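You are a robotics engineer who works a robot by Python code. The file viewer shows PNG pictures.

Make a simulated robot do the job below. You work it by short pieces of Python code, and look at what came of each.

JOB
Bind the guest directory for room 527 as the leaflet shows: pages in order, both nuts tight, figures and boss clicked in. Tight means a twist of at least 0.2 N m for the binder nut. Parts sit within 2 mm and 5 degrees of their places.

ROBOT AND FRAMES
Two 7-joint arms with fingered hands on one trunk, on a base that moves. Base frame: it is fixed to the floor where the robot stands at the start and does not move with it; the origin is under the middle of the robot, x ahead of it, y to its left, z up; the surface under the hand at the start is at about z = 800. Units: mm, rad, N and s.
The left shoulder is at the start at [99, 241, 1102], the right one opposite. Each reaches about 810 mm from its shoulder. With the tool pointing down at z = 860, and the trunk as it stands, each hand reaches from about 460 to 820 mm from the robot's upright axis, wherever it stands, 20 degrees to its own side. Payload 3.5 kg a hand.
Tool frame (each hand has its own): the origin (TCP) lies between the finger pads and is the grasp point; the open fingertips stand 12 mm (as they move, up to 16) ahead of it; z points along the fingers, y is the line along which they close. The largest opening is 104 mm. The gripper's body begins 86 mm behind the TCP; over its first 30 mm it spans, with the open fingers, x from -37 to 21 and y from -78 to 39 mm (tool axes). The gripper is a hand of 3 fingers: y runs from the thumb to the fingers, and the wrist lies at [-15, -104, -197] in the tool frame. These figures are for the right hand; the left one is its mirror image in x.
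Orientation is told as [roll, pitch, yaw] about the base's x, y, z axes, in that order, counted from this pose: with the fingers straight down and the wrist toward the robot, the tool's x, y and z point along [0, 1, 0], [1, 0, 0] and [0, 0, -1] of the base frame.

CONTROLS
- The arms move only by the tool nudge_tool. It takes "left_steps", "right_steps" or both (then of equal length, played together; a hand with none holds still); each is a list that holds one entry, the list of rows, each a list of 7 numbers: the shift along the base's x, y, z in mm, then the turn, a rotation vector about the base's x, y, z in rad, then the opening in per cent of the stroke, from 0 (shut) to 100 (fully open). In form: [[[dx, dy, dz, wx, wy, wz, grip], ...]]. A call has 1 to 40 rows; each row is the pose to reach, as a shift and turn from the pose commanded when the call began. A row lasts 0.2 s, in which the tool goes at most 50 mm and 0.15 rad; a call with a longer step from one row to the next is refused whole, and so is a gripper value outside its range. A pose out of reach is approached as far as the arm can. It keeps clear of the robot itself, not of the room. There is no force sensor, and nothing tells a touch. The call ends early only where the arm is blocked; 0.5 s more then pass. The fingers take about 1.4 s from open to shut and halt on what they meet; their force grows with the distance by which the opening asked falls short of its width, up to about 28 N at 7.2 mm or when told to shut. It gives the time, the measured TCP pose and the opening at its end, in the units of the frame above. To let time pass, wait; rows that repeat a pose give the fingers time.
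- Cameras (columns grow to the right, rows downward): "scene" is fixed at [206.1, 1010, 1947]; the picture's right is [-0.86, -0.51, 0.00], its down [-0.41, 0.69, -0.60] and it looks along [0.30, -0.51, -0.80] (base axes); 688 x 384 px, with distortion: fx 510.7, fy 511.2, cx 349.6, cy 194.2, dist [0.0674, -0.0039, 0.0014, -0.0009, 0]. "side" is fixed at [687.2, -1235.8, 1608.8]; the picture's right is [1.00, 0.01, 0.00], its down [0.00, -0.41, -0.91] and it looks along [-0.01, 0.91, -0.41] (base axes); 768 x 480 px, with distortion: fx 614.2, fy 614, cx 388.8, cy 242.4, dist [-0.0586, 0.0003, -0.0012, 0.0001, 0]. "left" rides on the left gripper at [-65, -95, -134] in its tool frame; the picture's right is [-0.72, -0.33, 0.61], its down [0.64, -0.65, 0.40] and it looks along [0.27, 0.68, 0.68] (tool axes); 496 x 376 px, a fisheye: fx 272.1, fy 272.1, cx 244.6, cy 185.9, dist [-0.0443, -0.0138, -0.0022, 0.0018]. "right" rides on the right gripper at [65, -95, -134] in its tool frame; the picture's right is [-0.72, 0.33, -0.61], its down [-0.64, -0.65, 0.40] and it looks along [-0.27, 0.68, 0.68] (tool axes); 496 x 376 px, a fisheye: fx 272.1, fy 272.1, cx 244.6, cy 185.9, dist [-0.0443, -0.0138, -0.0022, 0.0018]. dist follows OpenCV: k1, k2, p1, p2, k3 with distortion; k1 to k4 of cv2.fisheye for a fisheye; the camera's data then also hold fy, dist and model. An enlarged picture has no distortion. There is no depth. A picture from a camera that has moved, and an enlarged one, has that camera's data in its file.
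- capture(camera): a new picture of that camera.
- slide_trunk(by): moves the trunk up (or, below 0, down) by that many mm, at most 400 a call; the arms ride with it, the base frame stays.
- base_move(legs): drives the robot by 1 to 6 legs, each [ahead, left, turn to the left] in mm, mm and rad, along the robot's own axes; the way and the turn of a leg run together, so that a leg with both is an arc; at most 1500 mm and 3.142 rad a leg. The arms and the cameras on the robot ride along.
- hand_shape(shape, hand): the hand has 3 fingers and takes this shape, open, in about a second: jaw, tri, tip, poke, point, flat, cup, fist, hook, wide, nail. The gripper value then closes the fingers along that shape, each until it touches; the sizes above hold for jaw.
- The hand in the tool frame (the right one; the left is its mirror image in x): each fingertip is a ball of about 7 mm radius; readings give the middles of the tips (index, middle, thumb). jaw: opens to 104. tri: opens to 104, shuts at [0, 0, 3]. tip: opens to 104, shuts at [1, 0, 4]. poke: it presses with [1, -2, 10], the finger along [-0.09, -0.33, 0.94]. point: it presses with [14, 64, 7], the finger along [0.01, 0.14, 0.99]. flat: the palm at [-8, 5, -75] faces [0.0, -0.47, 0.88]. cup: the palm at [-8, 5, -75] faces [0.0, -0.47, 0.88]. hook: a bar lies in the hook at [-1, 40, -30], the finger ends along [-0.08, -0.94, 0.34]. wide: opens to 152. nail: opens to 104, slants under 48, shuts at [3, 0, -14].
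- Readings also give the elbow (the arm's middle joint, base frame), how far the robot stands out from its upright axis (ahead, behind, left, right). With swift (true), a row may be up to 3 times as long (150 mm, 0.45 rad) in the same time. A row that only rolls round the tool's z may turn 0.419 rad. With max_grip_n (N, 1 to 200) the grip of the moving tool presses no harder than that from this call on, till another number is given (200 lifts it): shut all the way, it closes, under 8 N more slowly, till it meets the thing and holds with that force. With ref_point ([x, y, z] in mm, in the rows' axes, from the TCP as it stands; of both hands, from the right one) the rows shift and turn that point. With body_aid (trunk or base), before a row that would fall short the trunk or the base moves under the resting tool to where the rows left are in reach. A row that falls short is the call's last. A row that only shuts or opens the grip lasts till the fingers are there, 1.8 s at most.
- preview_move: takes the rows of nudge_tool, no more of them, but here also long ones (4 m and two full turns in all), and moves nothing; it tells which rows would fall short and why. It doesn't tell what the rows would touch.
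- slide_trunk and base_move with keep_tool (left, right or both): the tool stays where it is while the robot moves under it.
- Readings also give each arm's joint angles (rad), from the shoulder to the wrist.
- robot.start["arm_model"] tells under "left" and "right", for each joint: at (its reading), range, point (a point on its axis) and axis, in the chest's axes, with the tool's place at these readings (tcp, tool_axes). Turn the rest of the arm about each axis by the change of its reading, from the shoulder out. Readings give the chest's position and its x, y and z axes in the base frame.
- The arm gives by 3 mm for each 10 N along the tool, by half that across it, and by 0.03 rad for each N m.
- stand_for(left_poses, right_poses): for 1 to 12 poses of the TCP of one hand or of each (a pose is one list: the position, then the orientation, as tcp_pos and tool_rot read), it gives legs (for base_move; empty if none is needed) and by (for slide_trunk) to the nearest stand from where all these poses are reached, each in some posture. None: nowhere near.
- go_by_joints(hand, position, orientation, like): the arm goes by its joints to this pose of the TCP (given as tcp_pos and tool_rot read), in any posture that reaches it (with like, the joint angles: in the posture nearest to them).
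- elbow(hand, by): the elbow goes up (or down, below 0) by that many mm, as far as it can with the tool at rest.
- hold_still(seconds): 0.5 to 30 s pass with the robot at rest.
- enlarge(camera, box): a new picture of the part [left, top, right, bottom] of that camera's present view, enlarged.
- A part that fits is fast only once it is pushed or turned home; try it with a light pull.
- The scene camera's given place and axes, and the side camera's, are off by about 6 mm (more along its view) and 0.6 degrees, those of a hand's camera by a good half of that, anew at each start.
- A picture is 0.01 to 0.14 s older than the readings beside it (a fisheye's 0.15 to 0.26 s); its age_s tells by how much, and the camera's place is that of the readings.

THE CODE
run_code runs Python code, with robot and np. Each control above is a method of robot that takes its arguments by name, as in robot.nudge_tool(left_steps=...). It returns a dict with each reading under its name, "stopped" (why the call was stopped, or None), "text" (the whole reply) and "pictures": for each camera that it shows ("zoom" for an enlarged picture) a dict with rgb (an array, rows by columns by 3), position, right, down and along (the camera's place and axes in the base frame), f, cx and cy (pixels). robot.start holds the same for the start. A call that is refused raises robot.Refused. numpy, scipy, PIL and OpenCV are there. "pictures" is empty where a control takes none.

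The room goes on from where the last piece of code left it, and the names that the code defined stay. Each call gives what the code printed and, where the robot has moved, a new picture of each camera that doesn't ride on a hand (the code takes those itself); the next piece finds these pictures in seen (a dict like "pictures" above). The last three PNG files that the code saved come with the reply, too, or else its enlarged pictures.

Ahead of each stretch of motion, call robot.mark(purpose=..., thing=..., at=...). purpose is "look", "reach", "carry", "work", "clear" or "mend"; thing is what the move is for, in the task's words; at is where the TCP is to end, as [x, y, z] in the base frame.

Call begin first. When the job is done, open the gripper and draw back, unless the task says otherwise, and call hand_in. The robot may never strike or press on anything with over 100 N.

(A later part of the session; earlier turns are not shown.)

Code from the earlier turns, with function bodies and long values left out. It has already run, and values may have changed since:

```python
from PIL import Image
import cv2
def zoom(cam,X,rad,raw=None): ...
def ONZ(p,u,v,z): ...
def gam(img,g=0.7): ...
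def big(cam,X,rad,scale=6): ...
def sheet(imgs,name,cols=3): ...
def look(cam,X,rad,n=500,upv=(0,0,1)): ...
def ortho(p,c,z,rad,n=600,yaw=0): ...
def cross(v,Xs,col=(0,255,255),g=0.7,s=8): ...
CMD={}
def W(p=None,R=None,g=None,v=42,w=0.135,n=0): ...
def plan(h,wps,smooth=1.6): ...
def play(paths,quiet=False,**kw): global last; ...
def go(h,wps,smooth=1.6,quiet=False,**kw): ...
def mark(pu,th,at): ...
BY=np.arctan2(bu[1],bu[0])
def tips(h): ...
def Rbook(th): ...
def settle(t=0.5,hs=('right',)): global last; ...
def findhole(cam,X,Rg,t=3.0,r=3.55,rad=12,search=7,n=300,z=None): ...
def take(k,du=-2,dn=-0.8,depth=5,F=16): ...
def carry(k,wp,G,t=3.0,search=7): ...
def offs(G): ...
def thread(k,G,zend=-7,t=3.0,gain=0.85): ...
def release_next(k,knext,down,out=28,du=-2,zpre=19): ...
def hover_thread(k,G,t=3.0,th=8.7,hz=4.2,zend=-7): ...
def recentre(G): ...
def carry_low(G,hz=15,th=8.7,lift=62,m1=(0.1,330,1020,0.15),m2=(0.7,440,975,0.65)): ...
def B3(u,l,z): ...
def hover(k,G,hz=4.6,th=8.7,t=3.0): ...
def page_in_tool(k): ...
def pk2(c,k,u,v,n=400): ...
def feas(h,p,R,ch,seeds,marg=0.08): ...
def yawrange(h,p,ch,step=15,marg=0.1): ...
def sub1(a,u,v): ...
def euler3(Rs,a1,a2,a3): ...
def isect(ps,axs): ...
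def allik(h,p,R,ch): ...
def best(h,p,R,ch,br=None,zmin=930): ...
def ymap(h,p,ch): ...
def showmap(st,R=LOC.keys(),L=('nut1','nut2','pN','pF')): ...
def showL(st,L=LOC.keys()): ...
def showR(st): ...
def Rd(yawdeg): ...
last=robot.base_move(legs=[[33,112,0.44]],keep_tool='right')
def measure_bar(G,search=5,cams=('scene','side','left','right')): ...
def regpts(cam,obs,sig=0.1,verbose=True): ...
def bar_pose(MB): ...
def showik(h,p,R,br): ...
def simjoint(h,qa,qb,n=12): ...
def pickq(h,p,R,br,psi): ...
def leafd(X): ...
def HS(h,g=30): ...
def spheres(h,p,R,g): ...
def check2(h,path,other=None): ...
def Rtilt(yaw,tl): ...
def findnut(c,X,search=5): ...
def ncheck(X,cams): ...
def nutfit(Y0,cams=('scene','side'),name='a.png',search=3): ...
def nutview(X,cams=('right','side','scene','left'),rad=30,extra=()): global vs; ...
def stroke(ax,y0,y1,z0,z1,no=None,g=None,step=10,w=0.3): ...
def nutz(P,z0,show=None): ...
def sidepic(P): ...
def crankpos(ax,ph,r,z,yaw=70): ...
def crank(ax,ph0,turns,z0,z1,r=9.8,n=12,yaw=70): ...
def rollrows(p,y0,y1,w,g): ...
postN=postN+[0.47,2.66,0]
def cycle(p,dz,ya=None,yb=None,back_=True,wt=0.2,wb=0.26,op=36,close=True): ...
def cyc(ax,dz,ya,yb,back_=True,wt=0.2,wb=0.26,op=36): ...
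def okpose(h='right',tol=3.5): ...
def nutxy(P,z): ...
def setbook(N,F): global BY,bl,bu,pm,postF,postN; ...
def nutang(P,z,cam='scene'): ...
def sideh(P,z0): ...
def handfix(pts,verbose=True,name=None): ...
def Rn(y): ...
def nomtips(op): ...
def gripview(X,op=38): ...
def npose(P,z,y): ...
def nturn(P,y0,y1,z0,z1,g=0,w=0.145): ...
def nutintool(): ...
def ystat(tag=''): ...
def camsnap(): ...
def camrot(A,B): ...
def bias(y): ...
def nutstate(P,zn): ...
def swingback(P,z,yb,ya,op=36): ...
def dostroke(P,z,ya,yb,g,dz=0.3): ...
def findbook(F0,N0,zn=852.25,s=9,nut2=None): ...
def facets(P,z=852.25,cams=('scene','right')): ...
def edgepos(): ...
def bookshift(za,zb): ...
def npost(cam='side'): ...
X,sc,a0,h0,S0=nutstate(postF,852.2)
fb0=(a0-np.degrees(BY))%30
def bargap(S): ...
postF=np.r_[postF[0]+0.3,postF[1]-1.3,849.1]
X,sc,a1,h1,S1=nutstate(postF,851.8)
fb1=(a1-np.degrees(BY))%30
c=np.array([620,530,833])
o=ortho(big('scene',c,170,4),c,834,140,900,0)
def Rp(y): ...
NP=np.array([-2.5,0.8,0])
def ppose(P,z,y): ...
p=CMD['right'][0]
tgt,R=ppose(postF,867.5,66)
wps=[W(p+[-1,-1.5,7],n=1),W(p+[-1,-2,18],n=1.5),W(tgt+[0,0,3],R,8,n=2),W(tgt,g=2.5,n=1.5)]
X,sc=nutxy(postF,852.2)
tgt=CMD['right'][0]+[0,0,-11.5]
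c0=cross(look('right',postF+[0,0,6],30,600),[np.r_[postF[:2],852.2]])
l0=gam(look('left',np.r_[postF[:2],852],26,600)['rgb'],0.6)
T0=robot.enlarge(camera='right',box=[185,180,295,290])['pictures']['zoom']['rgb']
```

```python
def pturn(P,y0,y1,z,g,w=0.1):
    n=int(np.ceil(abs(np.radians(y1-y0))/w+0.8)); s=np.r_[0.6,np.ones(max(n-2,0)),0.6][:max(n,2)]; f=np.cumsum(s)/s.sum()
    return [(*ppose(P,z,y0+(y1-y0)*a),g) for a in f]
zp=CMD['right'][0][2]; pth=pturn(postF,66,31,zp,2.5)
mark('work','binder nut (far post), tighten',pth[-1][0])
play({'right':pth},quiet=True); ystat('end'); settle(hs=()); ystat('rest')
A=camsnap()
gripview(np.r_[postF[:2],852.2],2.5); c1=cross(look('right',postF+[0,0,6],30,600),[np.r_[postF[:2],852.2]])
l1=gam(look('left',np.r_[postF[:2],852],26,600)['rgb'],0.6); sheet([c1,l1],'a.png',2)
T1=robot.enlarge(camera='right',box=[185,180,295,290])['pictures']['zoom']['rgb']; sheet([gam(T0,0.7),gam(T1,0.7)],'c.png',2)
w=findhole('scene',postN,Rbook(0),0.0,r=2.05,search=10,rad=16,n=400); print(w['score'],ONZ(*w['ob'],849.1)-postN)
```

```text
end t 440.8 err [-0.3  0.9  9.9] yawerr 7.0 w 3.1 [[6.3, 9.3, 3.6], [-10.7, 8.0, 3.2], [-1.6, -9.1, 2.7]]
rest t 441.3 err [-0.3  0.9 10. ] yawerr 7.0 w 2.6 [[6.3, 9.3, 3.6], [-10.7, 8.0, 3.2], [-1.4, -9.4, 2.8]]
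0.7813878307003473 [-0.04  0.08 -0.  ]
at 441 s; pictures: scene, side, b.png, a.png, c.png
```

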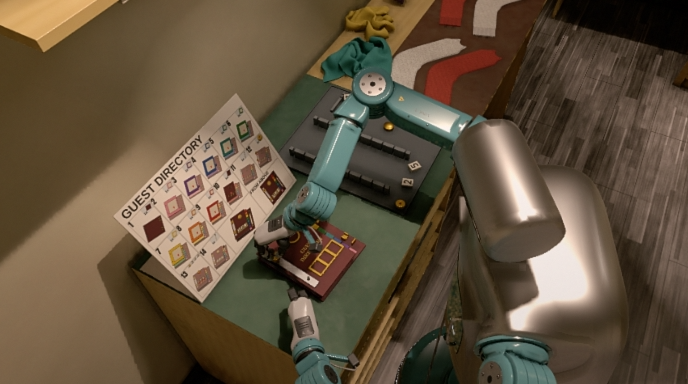

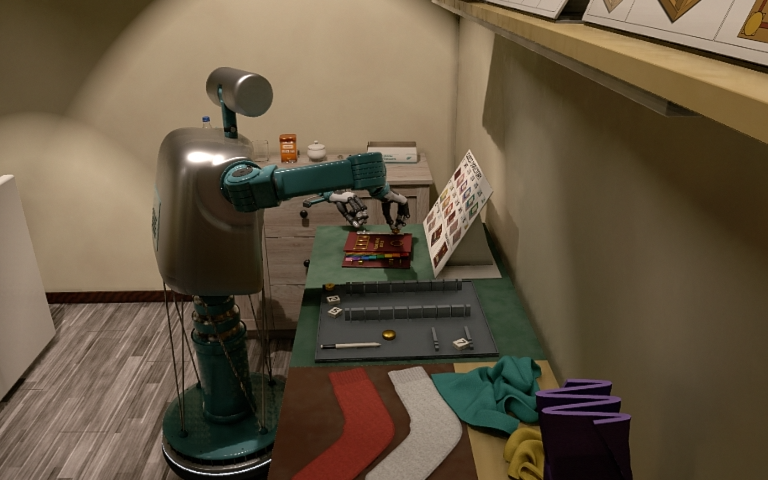

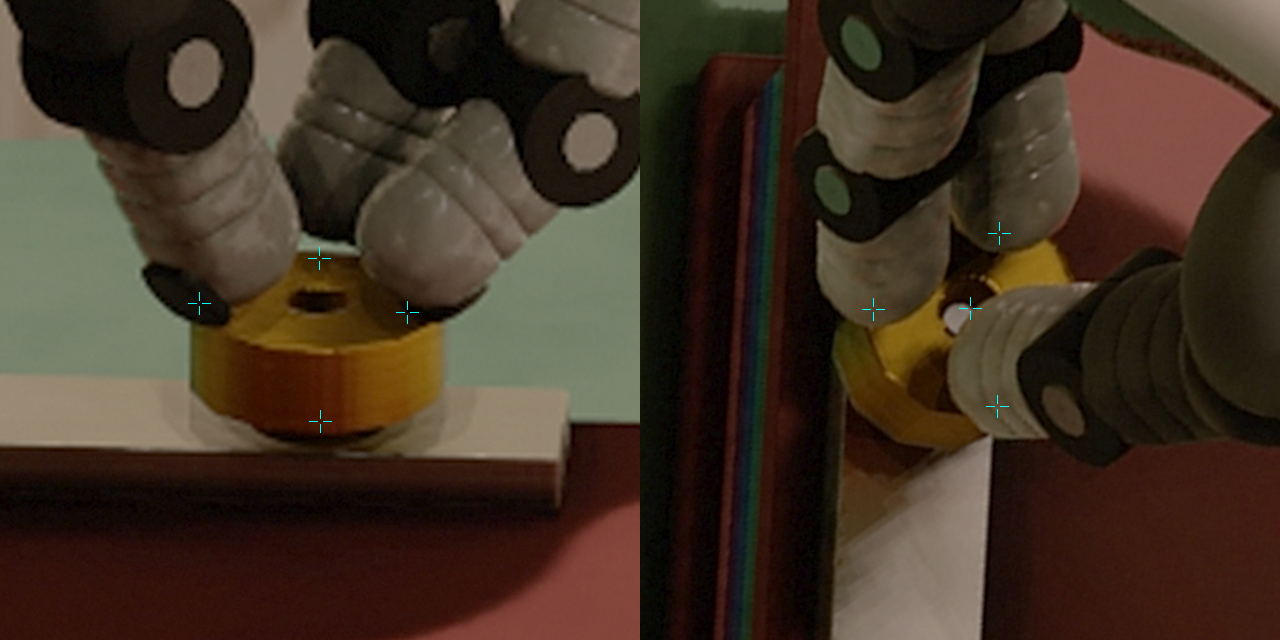

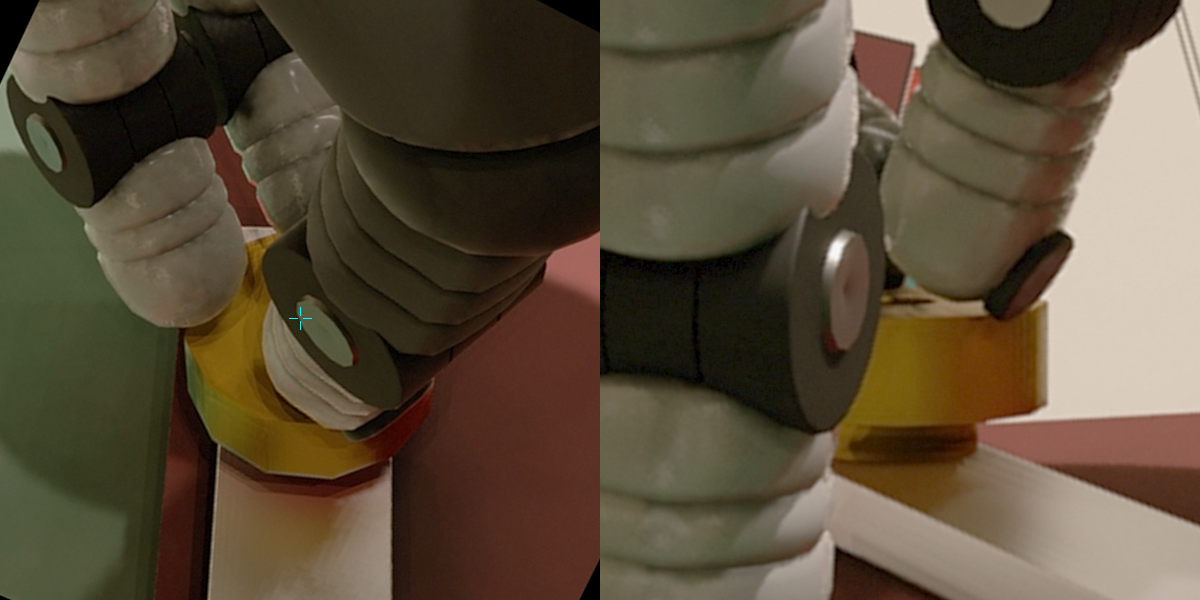

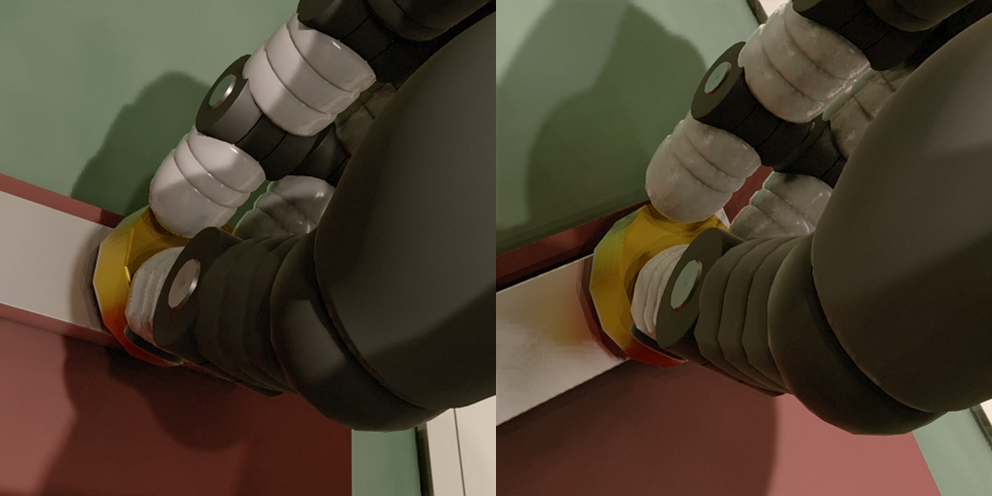

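```python
def edgey(im,x0,x1,y0,y1,ch=None):
    I=cv2.GaussianBlur(im.astype(np.float32),(0,0),1.2)[:,x0:x1].mean(1); g=np.linalg.norm(np.gradient(I,axis=0),axis=1)[y0:y1]; j=np.argmax(g); w=np.clip(g[max(j-4,0):j+5]-0.4*g[j],0,None)
    return round(float(y0+max(j-4,0)+(w*np.arange(len(w))).sum()/w.sum()),2)
for n_,b in dict(knurl_bottom=(395,430,400,428),knurl_bottom2=(310,370,410,432),hub_bottom=(280,340,452,475),bar_edge=(500,520,500,545),cover_far=(450,550,408,430)).items():
    print(n_,edgey(l0,*b),edgey(l1,*b))
sheet([cv2.resize(l[280:500,220:480],(780,660),interpolation=cv2.INTER_CUBIC) for l in (l0,l1)],'a.png',2)
print(nutang(postF,852.2,'right')[0],nutang(postF,852.2)[0])
```

```text
knurl_bottom 421.71 416.14
knurl_bottom2 423.42 424.91
hub_bottom 470.85 464.79
bar_edge 500.82 508.83
cover_far 416.73 417.36
12.9 24.6
at 441 s; pictures: a.png
```

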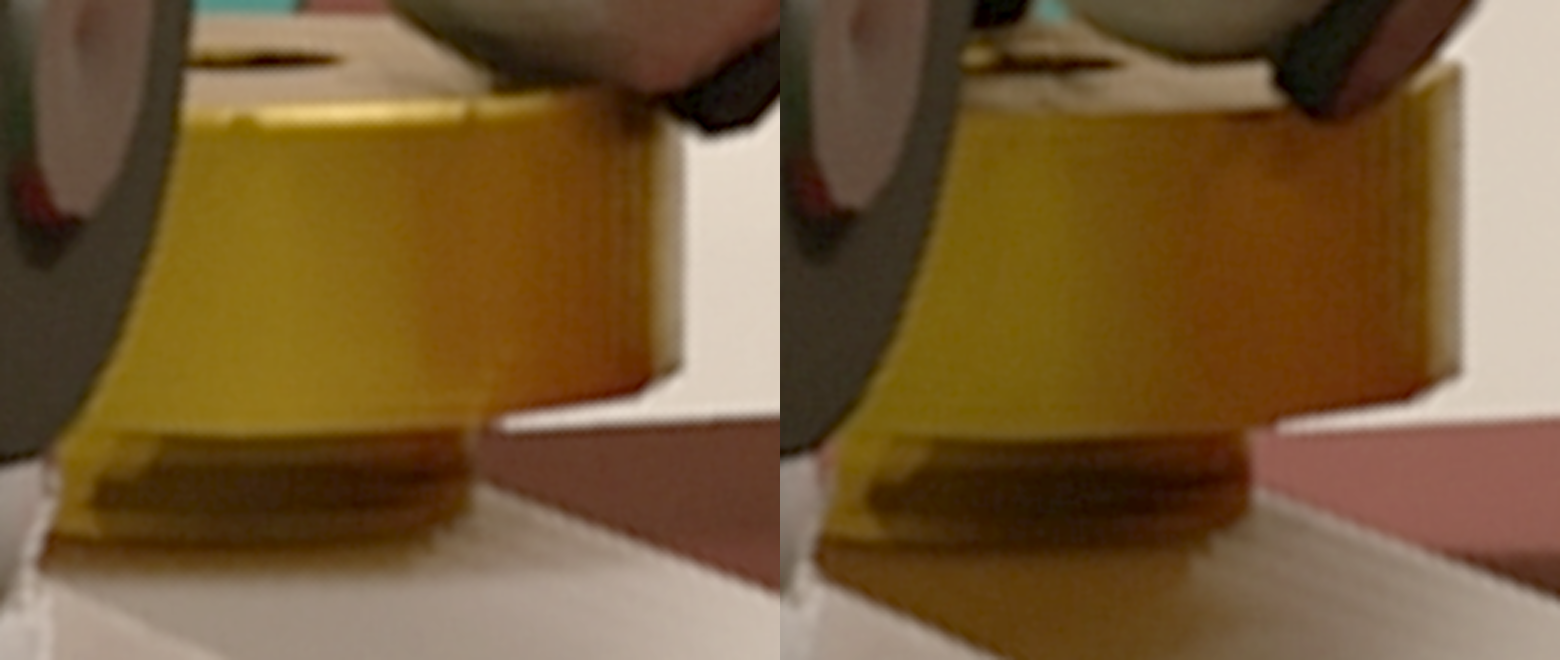

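```python
def lpic(): return gam(look('left',np.r_[postF[:2],846],16,800)['rgb'],0.6)
LP=[lpic()]; y=31
mark('work','binder nut (far post), tighten',ppose(postF,zp,-49)[0])
for k in range(3):
    play({'right':pturn(postF,y,y-20,zp-0.05*k,2.5)},quiet=True); y-=20; settle(hs=()); e=ystat('y %d'%y); LP.append(lpic())
    if e>16: break
sheet([l[150:650,330:800] for l in LP],'a.png',4)
for l in LP: print([edgey(l,x,x+14,430,520) for x in (560,590,620,650)])
gripview(np.r_[postF[:2],852.2],2.5)
```

```text
y 11 t 443.4 err [0.9 0.1 8.7] yawerr 7.1 w 4.6 [[7.1, 9.8, 4.8], [-10.8, 8.8, 4.1], [2.2, -11.0, 3.3]]
y -9 t 445.6 err [3.4 0.1 7.8] yawerr 5.3 w 4.1 [[5.3, 9.6, 4.3], [-11.0, 7.2, 4.0], [-0.2, -6.7, 1.8]]
y -29 t 447.7 err [ 1.6 -2.8  9.4] yawerr 1.3 w 4.0 [[5.3, 9.6, 4.3], [-10.9, 10.1, 3.1], [-1.1, -10.0, 2.7]]
[514.19, 508.66, 505.21, 501.29]
[516.32, 508.31, 504.44, 500.43]
[515.33, 507.16, 503.77, 499.79]
[512.02, 506.1, 502.13, 498.21]
at 448 s; pictures: scene, side, a.png, b.png
```

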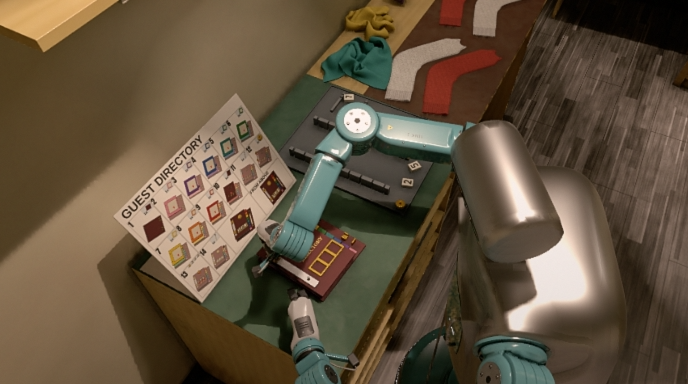

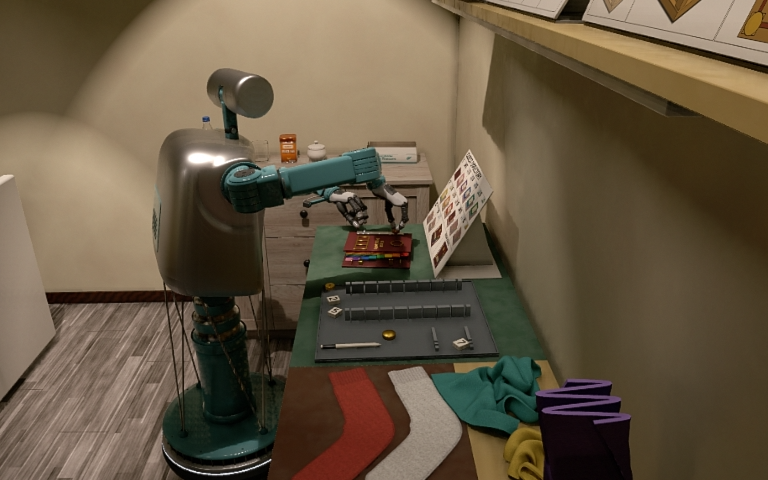

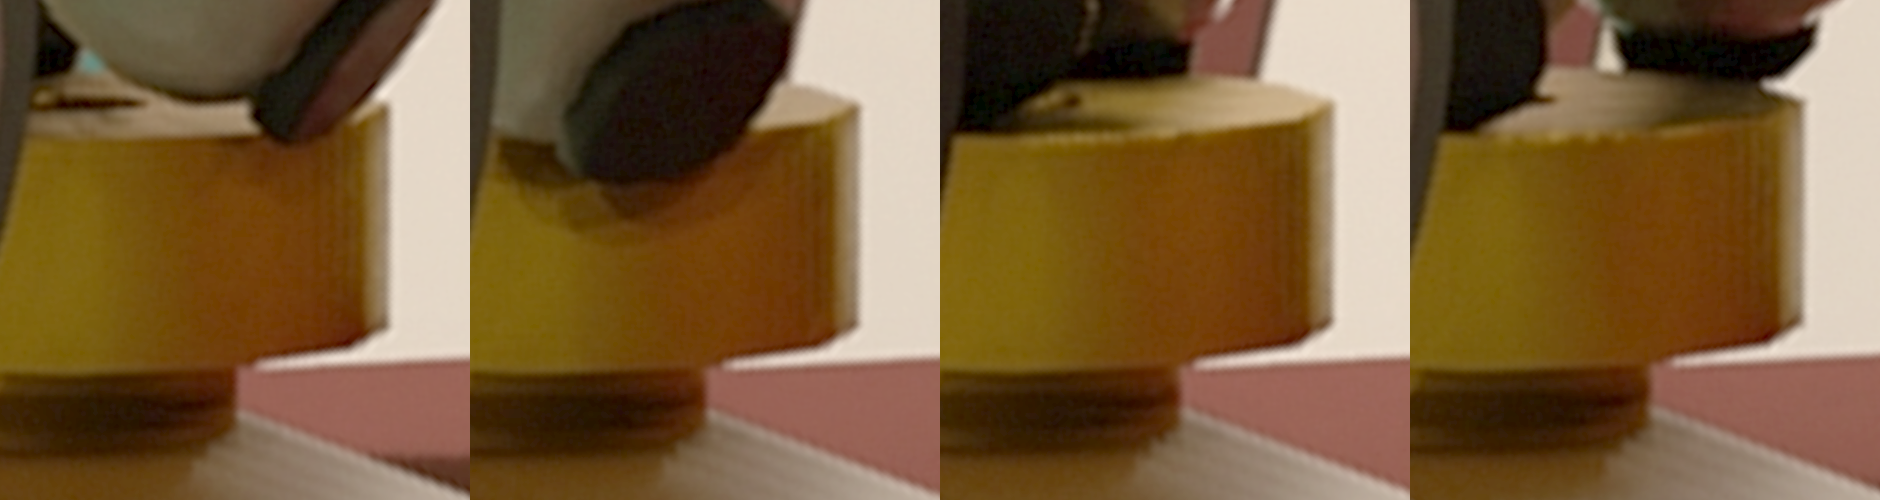

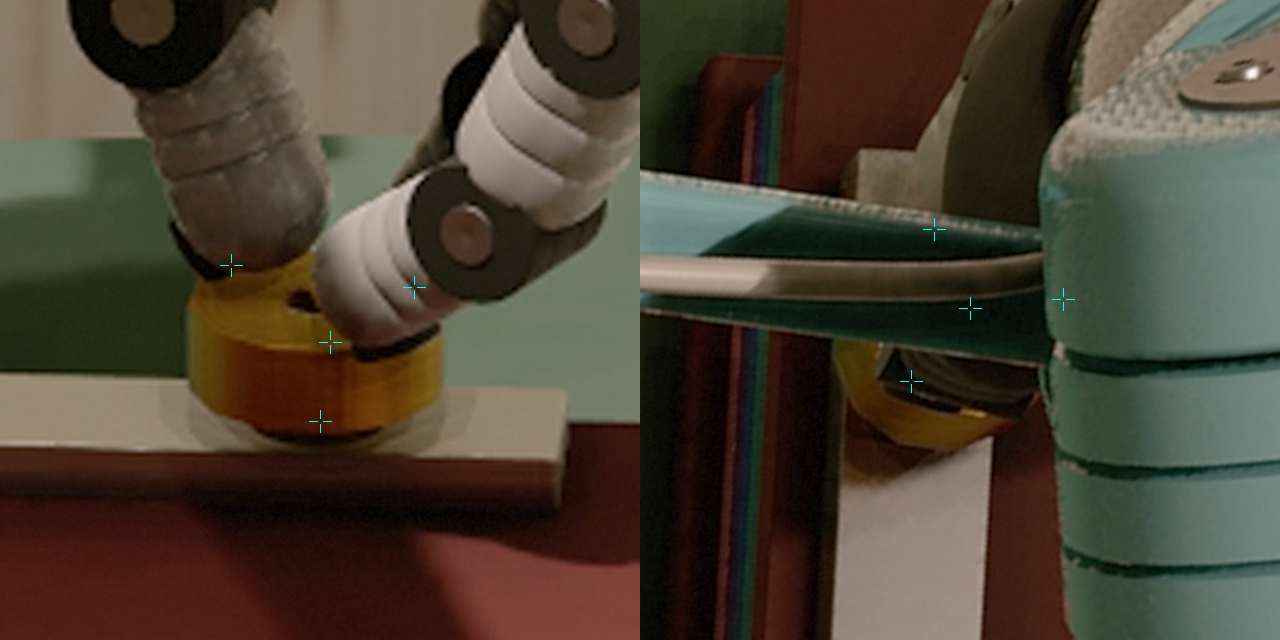

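```python
A=camsnap(); p=CMD['right'][0]
mark('work','binder nut (far post), tighten',p+[0,0,11])
go('right',[W(p+[0,0,11],n=3)],0.6,quiet=True); settle(hs=()); ystat('off'); B=camsnap(); camrot(A,B)
LP.append(lpic()); sheet([l[150:650,330:800] for l in (LP[0],LP[-2],LP[-1])],'a.png',3)
print(last['text'])
```

```text
off t 449.6 err [ 0.2  0.1 -0.2] yawerr 5.2 w 2.5 [[6.6, 8.2, 3.7], [-11.0, 7.8, 2.7], [-0.1, -9.0, 3.0]]
  n 239 book 60 median res 0.17 mrad turn [-6.   5.7  4.3] shift [-0.79  1.94  1.44]
time: 449.6
left_tcp_pos: [567.0, 636.3, 846.8]
left_tool_rot: [-0.003, -0.696, -0.695]
left_grip_width: 14.1
left_shape: jaw
left_fingertips: [[-5.8, 14.3, 4.5], [11.1, 13.8, 4.4], [0.7, -15.7, 3.5]]
left_joint angles: [0.688, 0.689, -0.768, 1.974, 1.384, -0.508, -0.559]
left_elbow: [158.2, 873.4, 891.1]
right_tcp_pos: [688.1, 566.7, 866.7]
right_tool_rot: [0.001, -0.018, -0.501]
right_grip_width: 2.5
right_shape: jaw
right_fingertips: [[6.6, 8.2, 3.7], [-11.0, 7.8, 2.7], [-0.1, -9.0, 3.0]]
right_joint angles: [1.93, 0.152, -1.887, 1.482, -1.923, 1.712, -0.885]
right_elbow: [598.9, 334.0, 1134.3]
trunk travel left (down, up): [-201.0, 553.0]
robot x, y, heading: [125.4, 401.2, 0.43]
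stands out: [619.0, 240.0, 492.0, 326.0]
chest position: [198.9, 434.7, 1106.0]
chest axes: [[0.885, 0.41, -0.2207], [-0.4204, 0.9074, 0.0], [0.2002, 0.0928, 0.9753]]
at 450 s; pictures: scene, side, a.png
```

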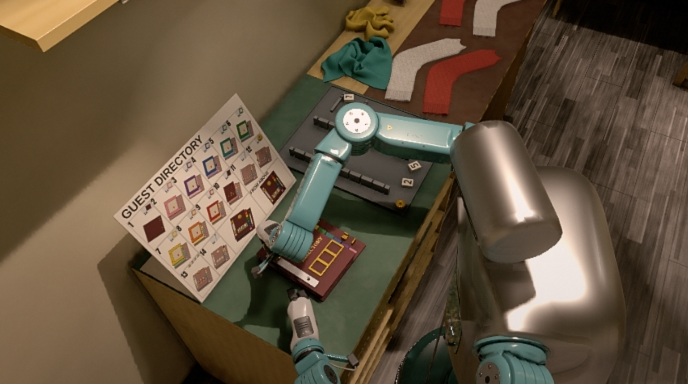

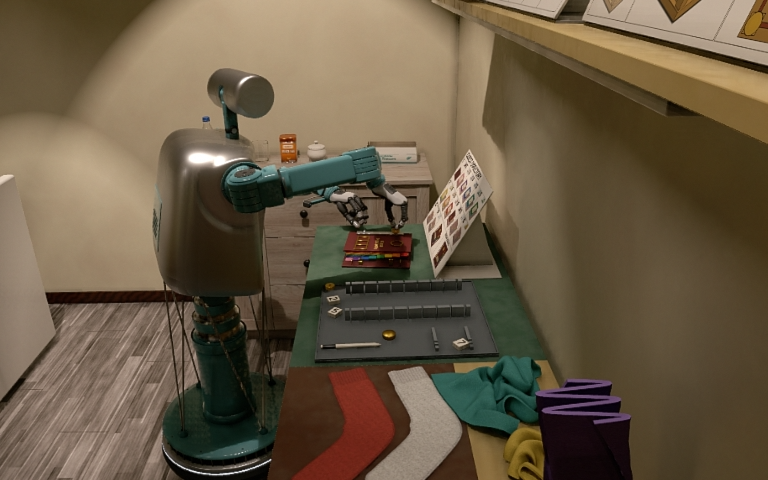

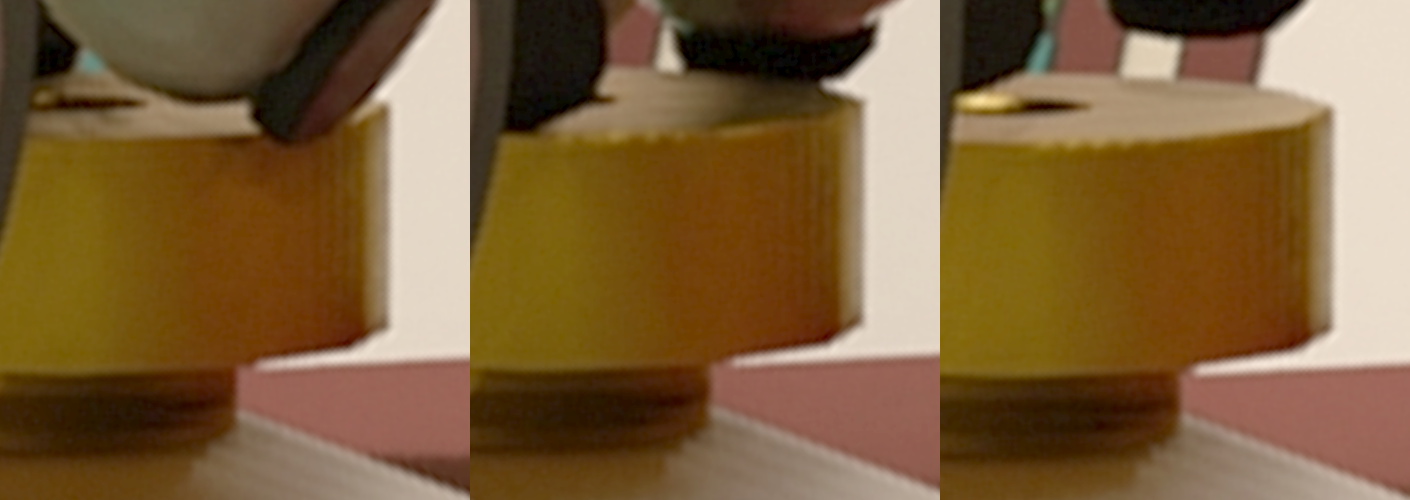

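```python
by=np.radians(-16); u_=np.array([np.cos(by),np.sin(by),0]); l_=np.cross([0,0,1],u_)
want=postF-138*u_+23.3*l_; want[2]=831.8
T=tips('left'); tgtL=CMD['left'][0]+(want-T[2]); print(want,tgtL)
p,R=npose(postF,852.4,25)
pr_=plan('right',[W(CMD['right'][0]+[0,0,2],g=12,n=1),W(p+[0,0,15],R,36,w=0.14),W(p,n=2.5)],0.8); pl_=plan('left',[W(tgtL,n=5)],1.0)
check2('right',pr_+nturn(postF,25,-52,852.4,852.3,0),pl_)
mark('reach','binder nut (far post), tighten',p)
play({'right':pr_,'left':pl_},quiet=True); settle(hs=())
X,sc,a0,h0,S0=nutstate(postF,852.2); o0,im0,Ys=facets(postF); print('facet in book %.1f'%((a0-np.degrees(BY))%30)); sheet(im0,'a.png',2); gripview(X,36)
```

```text
[562.55 624.26 831.8 ] [570.52 615.81 843.55]
leaflet    91   89   88   87   86   83   81   79   78   75   73   71   85   86   87   88   87   87   86   86   86   87   88
zmin      857  858  858  857  857  856  856  855  854  849  843  840  841  841  841  841  841  841  841  841  841  841  841
other      70   66   64   58   52   49   51   57   61   57   52   49   45   38   33   33   38   47   52   51   52   54   55
ikerr       0    0    0    0    0    0    0    0    0    0    0    0    0    0    0    0    0    0    0    0    0    0    0
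marg       31   35   42   48   55   58   58   58   59   59   57   56   57   59   55   48   41   36   31   27   23   20   18
q end [ 1.9  -0.03 -1.97  1.17 -1.74  1.82 -0.66] elbow [ 576.  382. 1122.]
   nut t 452.8 [688.5 564. ] score 0.75 facet 22.0 h 852.00
   facets [21.9, 22.2] at [688.6  563.99]
facet in book 25.4
at 453 s; pictures: scene, side, a.png, b.png
```

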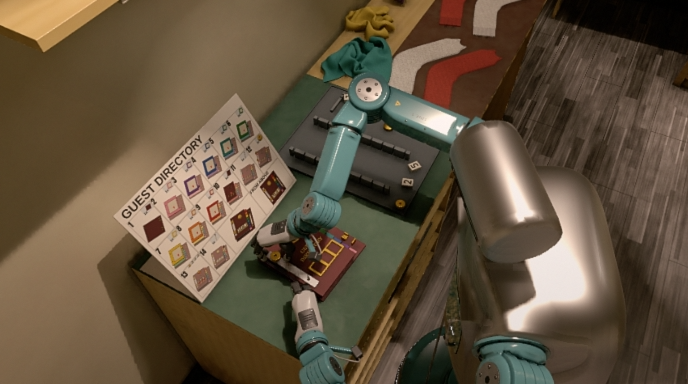

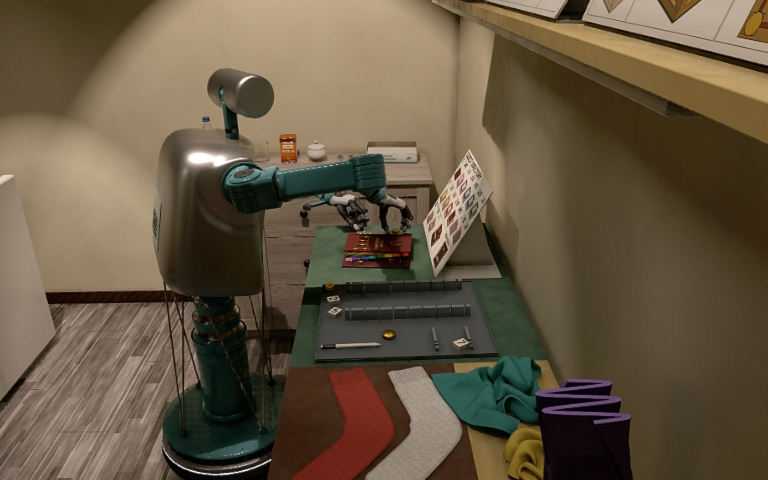

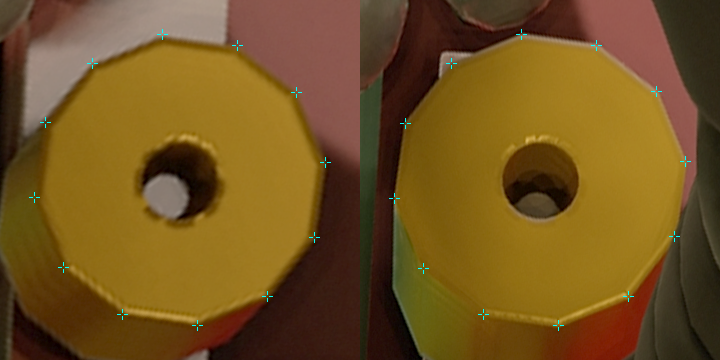

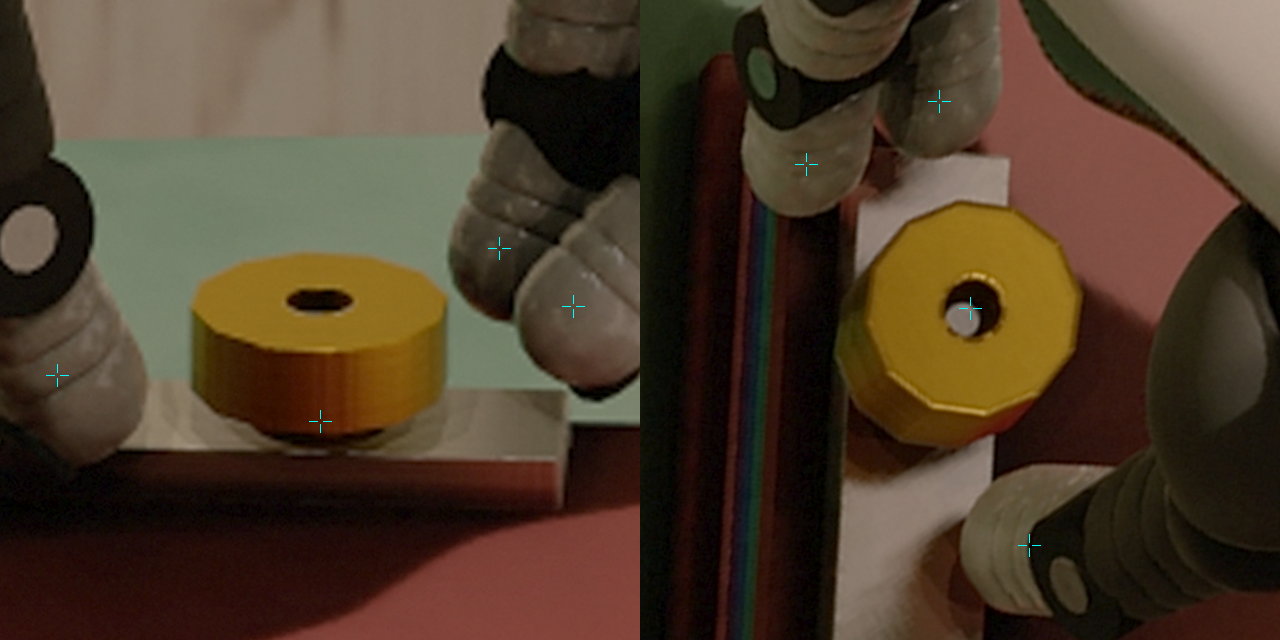

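```python
postF=np.r_[X[:2]+[0.5,0],849.1]
p,R=npose(postF,852.4,25); mark('work','binder nut (far post), tighten',npose(postF,852.3,5)[0])
play({'right':[(p,R,36),(p,R,0)]},max_grip_n=12,quiet=True); ystat('shut')
play({'right':nturn(postF,25,5,852.4,852.3,0,w=0.12)},quiet=True); ystat('end')
Z0=robot.enlarge(camera='right',box=[185,180,295,290])['pictures']['zoom']['rgb']
settle(hs=()); ystat('rest'); Z1=robot.enlarge(camera='right',box=[185,180,295,290])['pictures']['zoom']['rgb']
sheet([gam(Z0,0.7),gam(Z1,0.7)],'c.png',2)
o1,im1,Ys=facets(postF); sheet(im1,'a.png',2); gripview(Ys,12)
w=findhole('scene',postN,Rbook(0),0.0,r=2.05,search=10,rad=16,n=400); print(w['score'],ONZ(*w['ob'],849.1)-postN)
```

```text
shut t 454.5 err [ 0.2 -1.2  1.1] yawerr 0.7 w 8.3 [[6.5, 10.7, 3.7], [-10.5, 11.1, 4.2], [-1.3, -14.3, 3.0]]
end t 455.7 err [-0.2 -0.5  1.1] yawerr 6.5 w 7.3 [[6.5, 10.7, 3.7], [-10.9, 12.4, 4.5], [-2.1, -12.2, 2.6]]
rest t 456.2 err [-0.2 -0.5  1.1] yawerr 6.5 w 7.3 [[6.5, 10.7, 3.7], [-10.9, 12.4, 4.5], [-2.1, -12.2, 2.6]]
   facets [11.7, 5.3] at [690.47 564.73]
0.7126693576729264 [ 1.89  1.28 -0.  ]
at 456 s; pictures: scene, side, c.png, a.png, b.png
```

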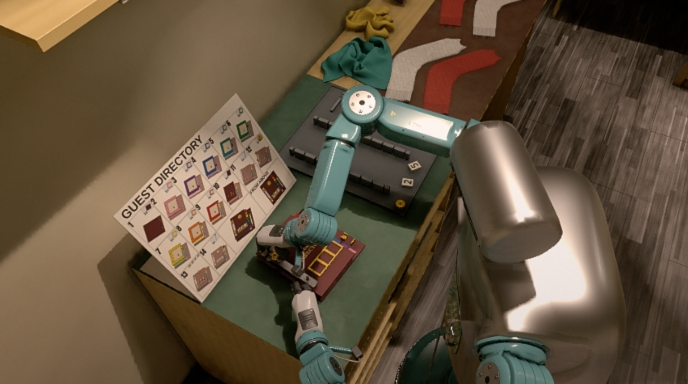

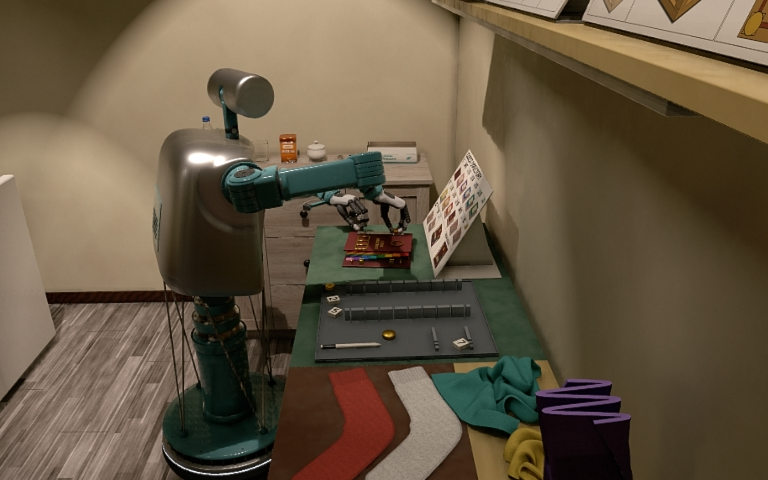

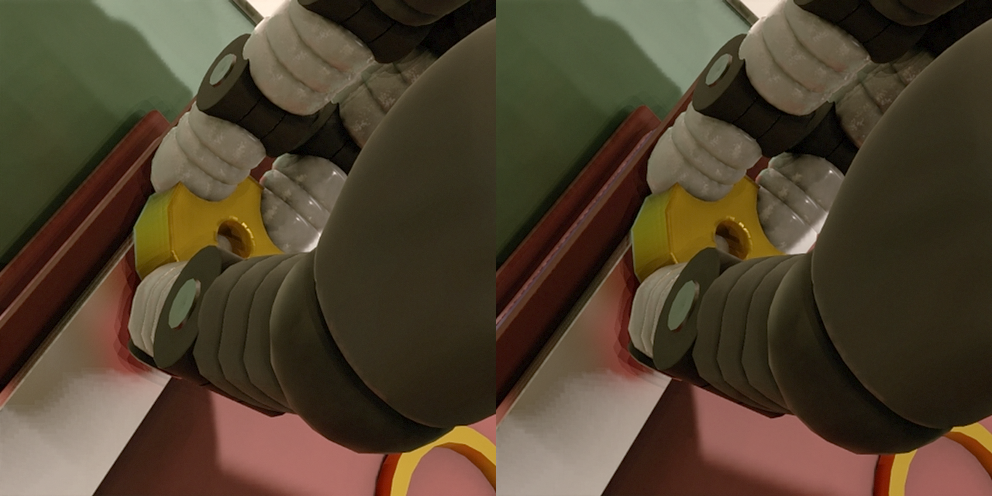

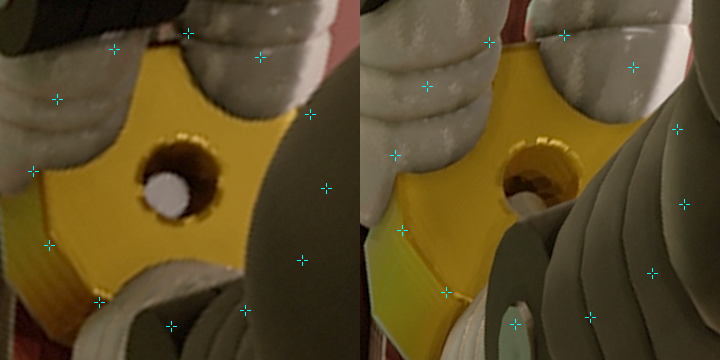

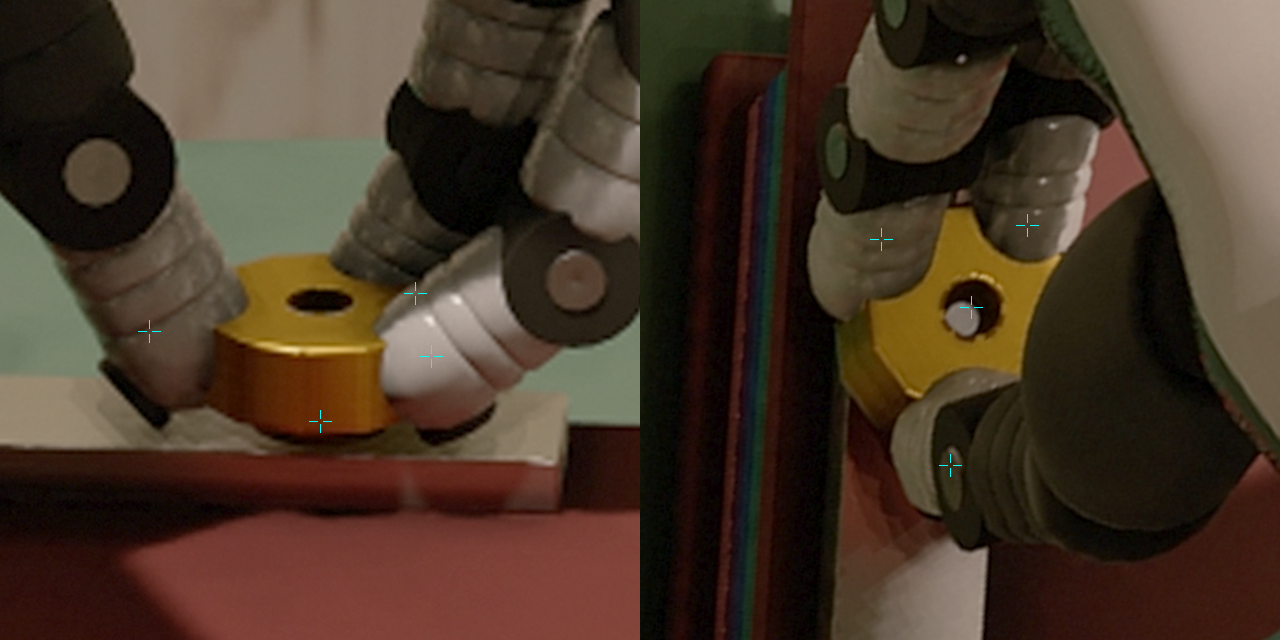

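```python
postF=np.r_[postF[:2]+[0.3,0.2],849.1]
def nutfacet(P,cam='scene',z=852.2):
    v=findhole(cam,np.r_[P[:2],z],Rbook(0),0.0,r=3.3,search=5,rad=15,n=450); Y=ONZ(*v['ob'],z)
    vv=ortho(zoom(cam,Y,26),Y,z,16,480); return Y,vv
mark('work','binder nut (far post), tighten',npose(postF,852.3,-8)[0])
V0=[nutfacet(Ys,c)[1]['rgb'] for c in ('scene','right')]
play({'right':nturn(postF,5,-8,852.3,852.3,0,w=0.12)},quiet=True); settle(hs=()); ystat('rest')
Z2=robot.enlarge(camera='right',box=[185,180,295,290])['pictures']['zoom']['rgb']; sheet([gam(Z1,0.7),gam(Z2,0.7)],'c.png',2)
V1=[nutfacet(Ys,c)[1]['rgb'] for c in ('scene','right')]; sheet([gam(v_,0.7) for v_ in V0+V1],'a.png',2)
gripview(Ys,12)
w=findhole('left',postN,Rbook(0),0.0,r=2.05,search=10,rad=16,n=400); print(w['score'],ONZ(*w['ob'],849.1)-postN)
```

```text
rest t 457.8 err [ 0.6 -0.3  1.1] yawerr 5.5 w 7.4 [[6.2, 10.8, 4.0], [-11.3, 11.7, 4.3], [-0.9, -12.1, 2.3]]
0.7100352279682222 [3.76 2.2  0.  ]
at 458 s; pictures: scene, side, c.png, a.png, b.png
```

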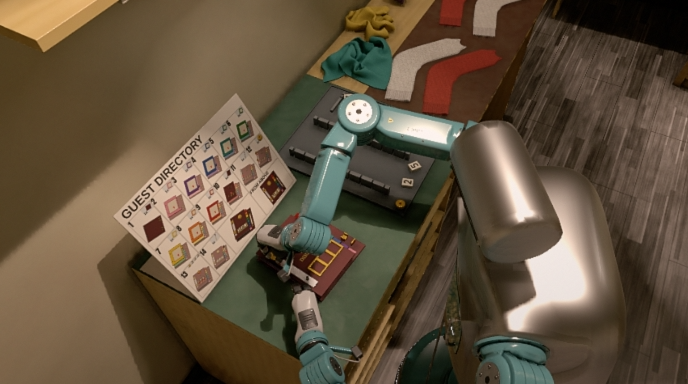

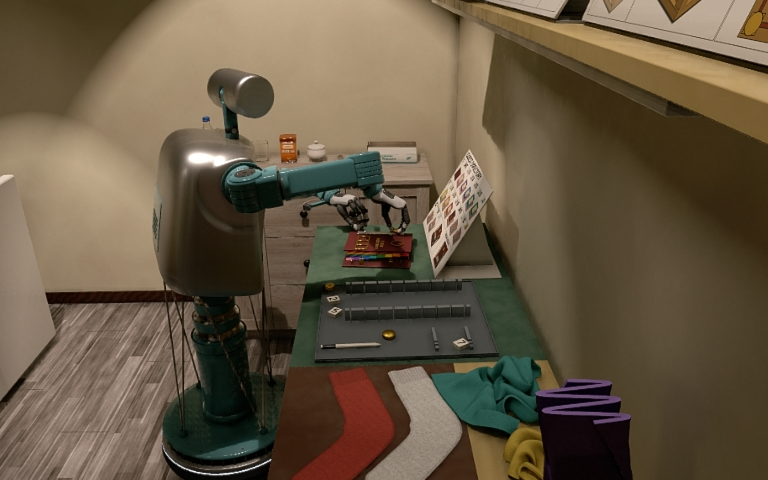

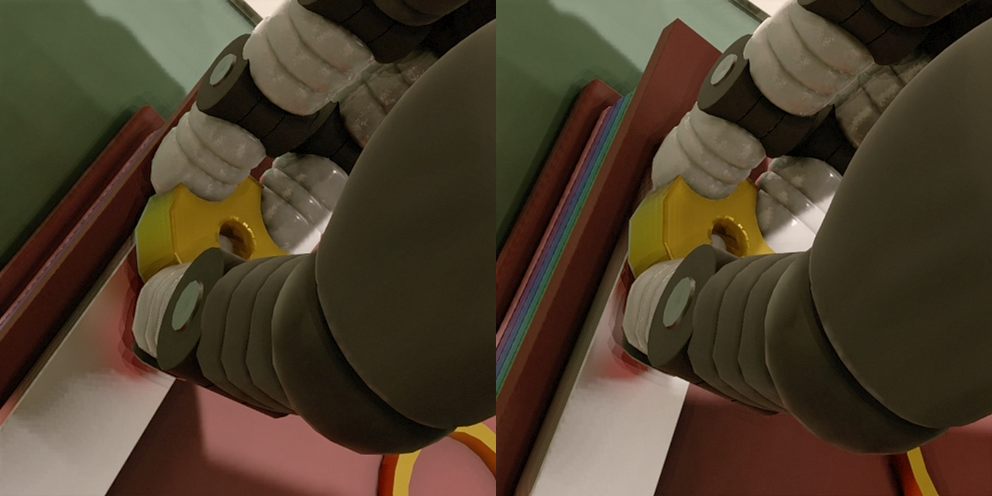

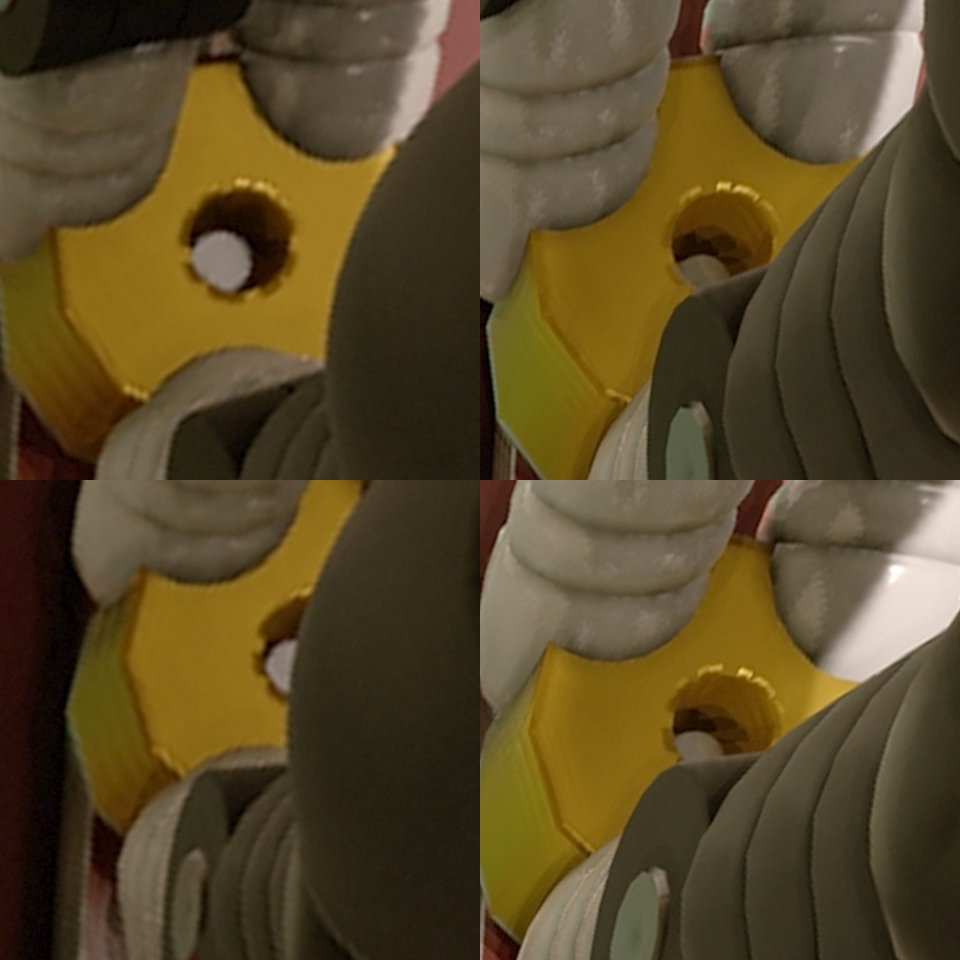

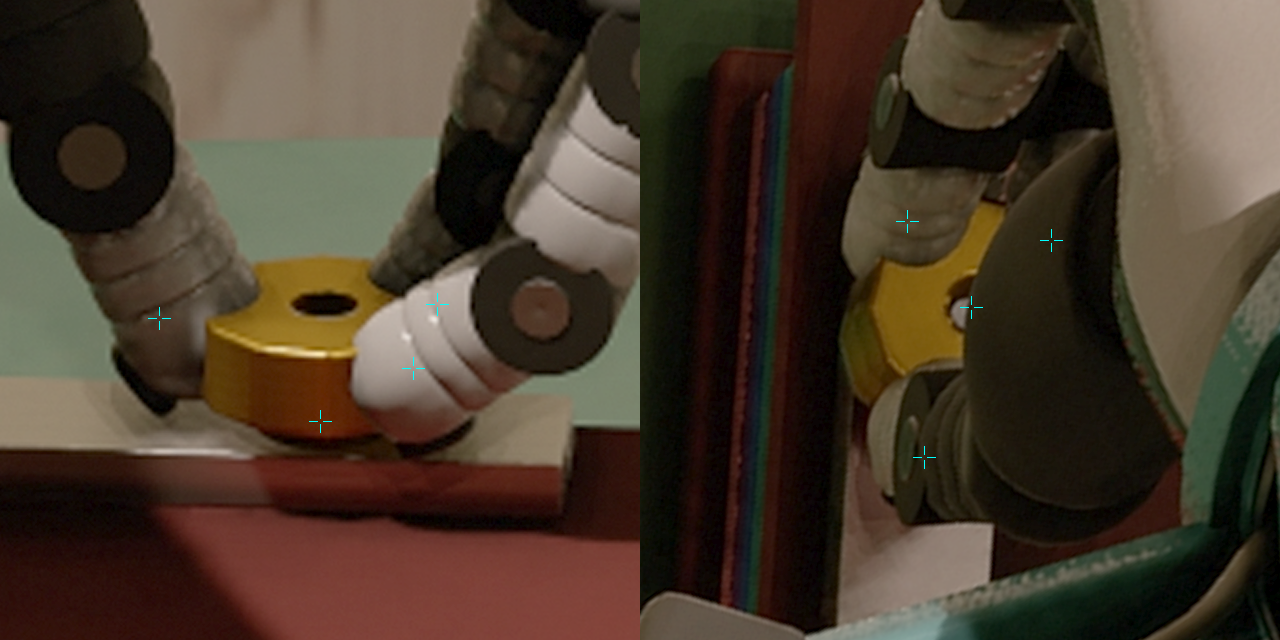

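```python
Zs=[Z2]; y=-8; Nl=ONZ(*w['ob'],849.1); off=Nl-(postN+[1.9,2.0,0])
def bookyaw():
    v=look('side',B3(0,-150,815),130,1000); return v
mark('work','binder nut (far post), tighten',npose(postF,852.3,-52)[0])
Bv=[bookyaw()['rgb'][330:680]]
for k in range(2):
    play({'right':nturn(postF,y,y-22,852.3,852.3,0,w=0.12)},quiet=True); y-=22; settle(hs=()); e=ystat('y %d'%y)
    Zs.append(robot.enlarge(camera='right',box=[185,180,295,290])['pictures']['zoom']['rgb']); Bv.append(bookyaw()['rgb'][330:680])
    w=findhole('left',Nl,Rbook(0),0.0,r=2.05,search=12,rad=18,n=400); d=ONZ(*w['ob'],849.1)-Nl; print('   ',round(float(w['score']),2),d)
    if w['score']<0.6 or np.linalg.norm(d)>6 or not 4<last['right_grip_width']<16: break
sheet([gam(z_,0.7) for z_ in Zs],'c.png',3); sheet([gam(b_,0.7) for b_ in Bv],'a.png',1)
```

```text
y -30 t 459.4 err [ 0.2 -0.2  1.5] yawerr 4.5 w 7.6 [[5.8, 10.1, 3.6], [-10.9, 13.6, 4.6], [-3.8, -11.5, 3.8]]
    0.73 [ 0.1  -0.48  0.  ]
y -52 t 461.1 err [-0.3 -0.7  0. ] yawerr 7.7 w 7.0 [[5.5, 8.5, 4.9], [-10.9, 13.6, 4.6], [-7.1, -11.6, 2.1]]
    0.73 [-0.61 -1.76  0.  ]
at 461 s; pictures: scene, side, c.png, a.png
```

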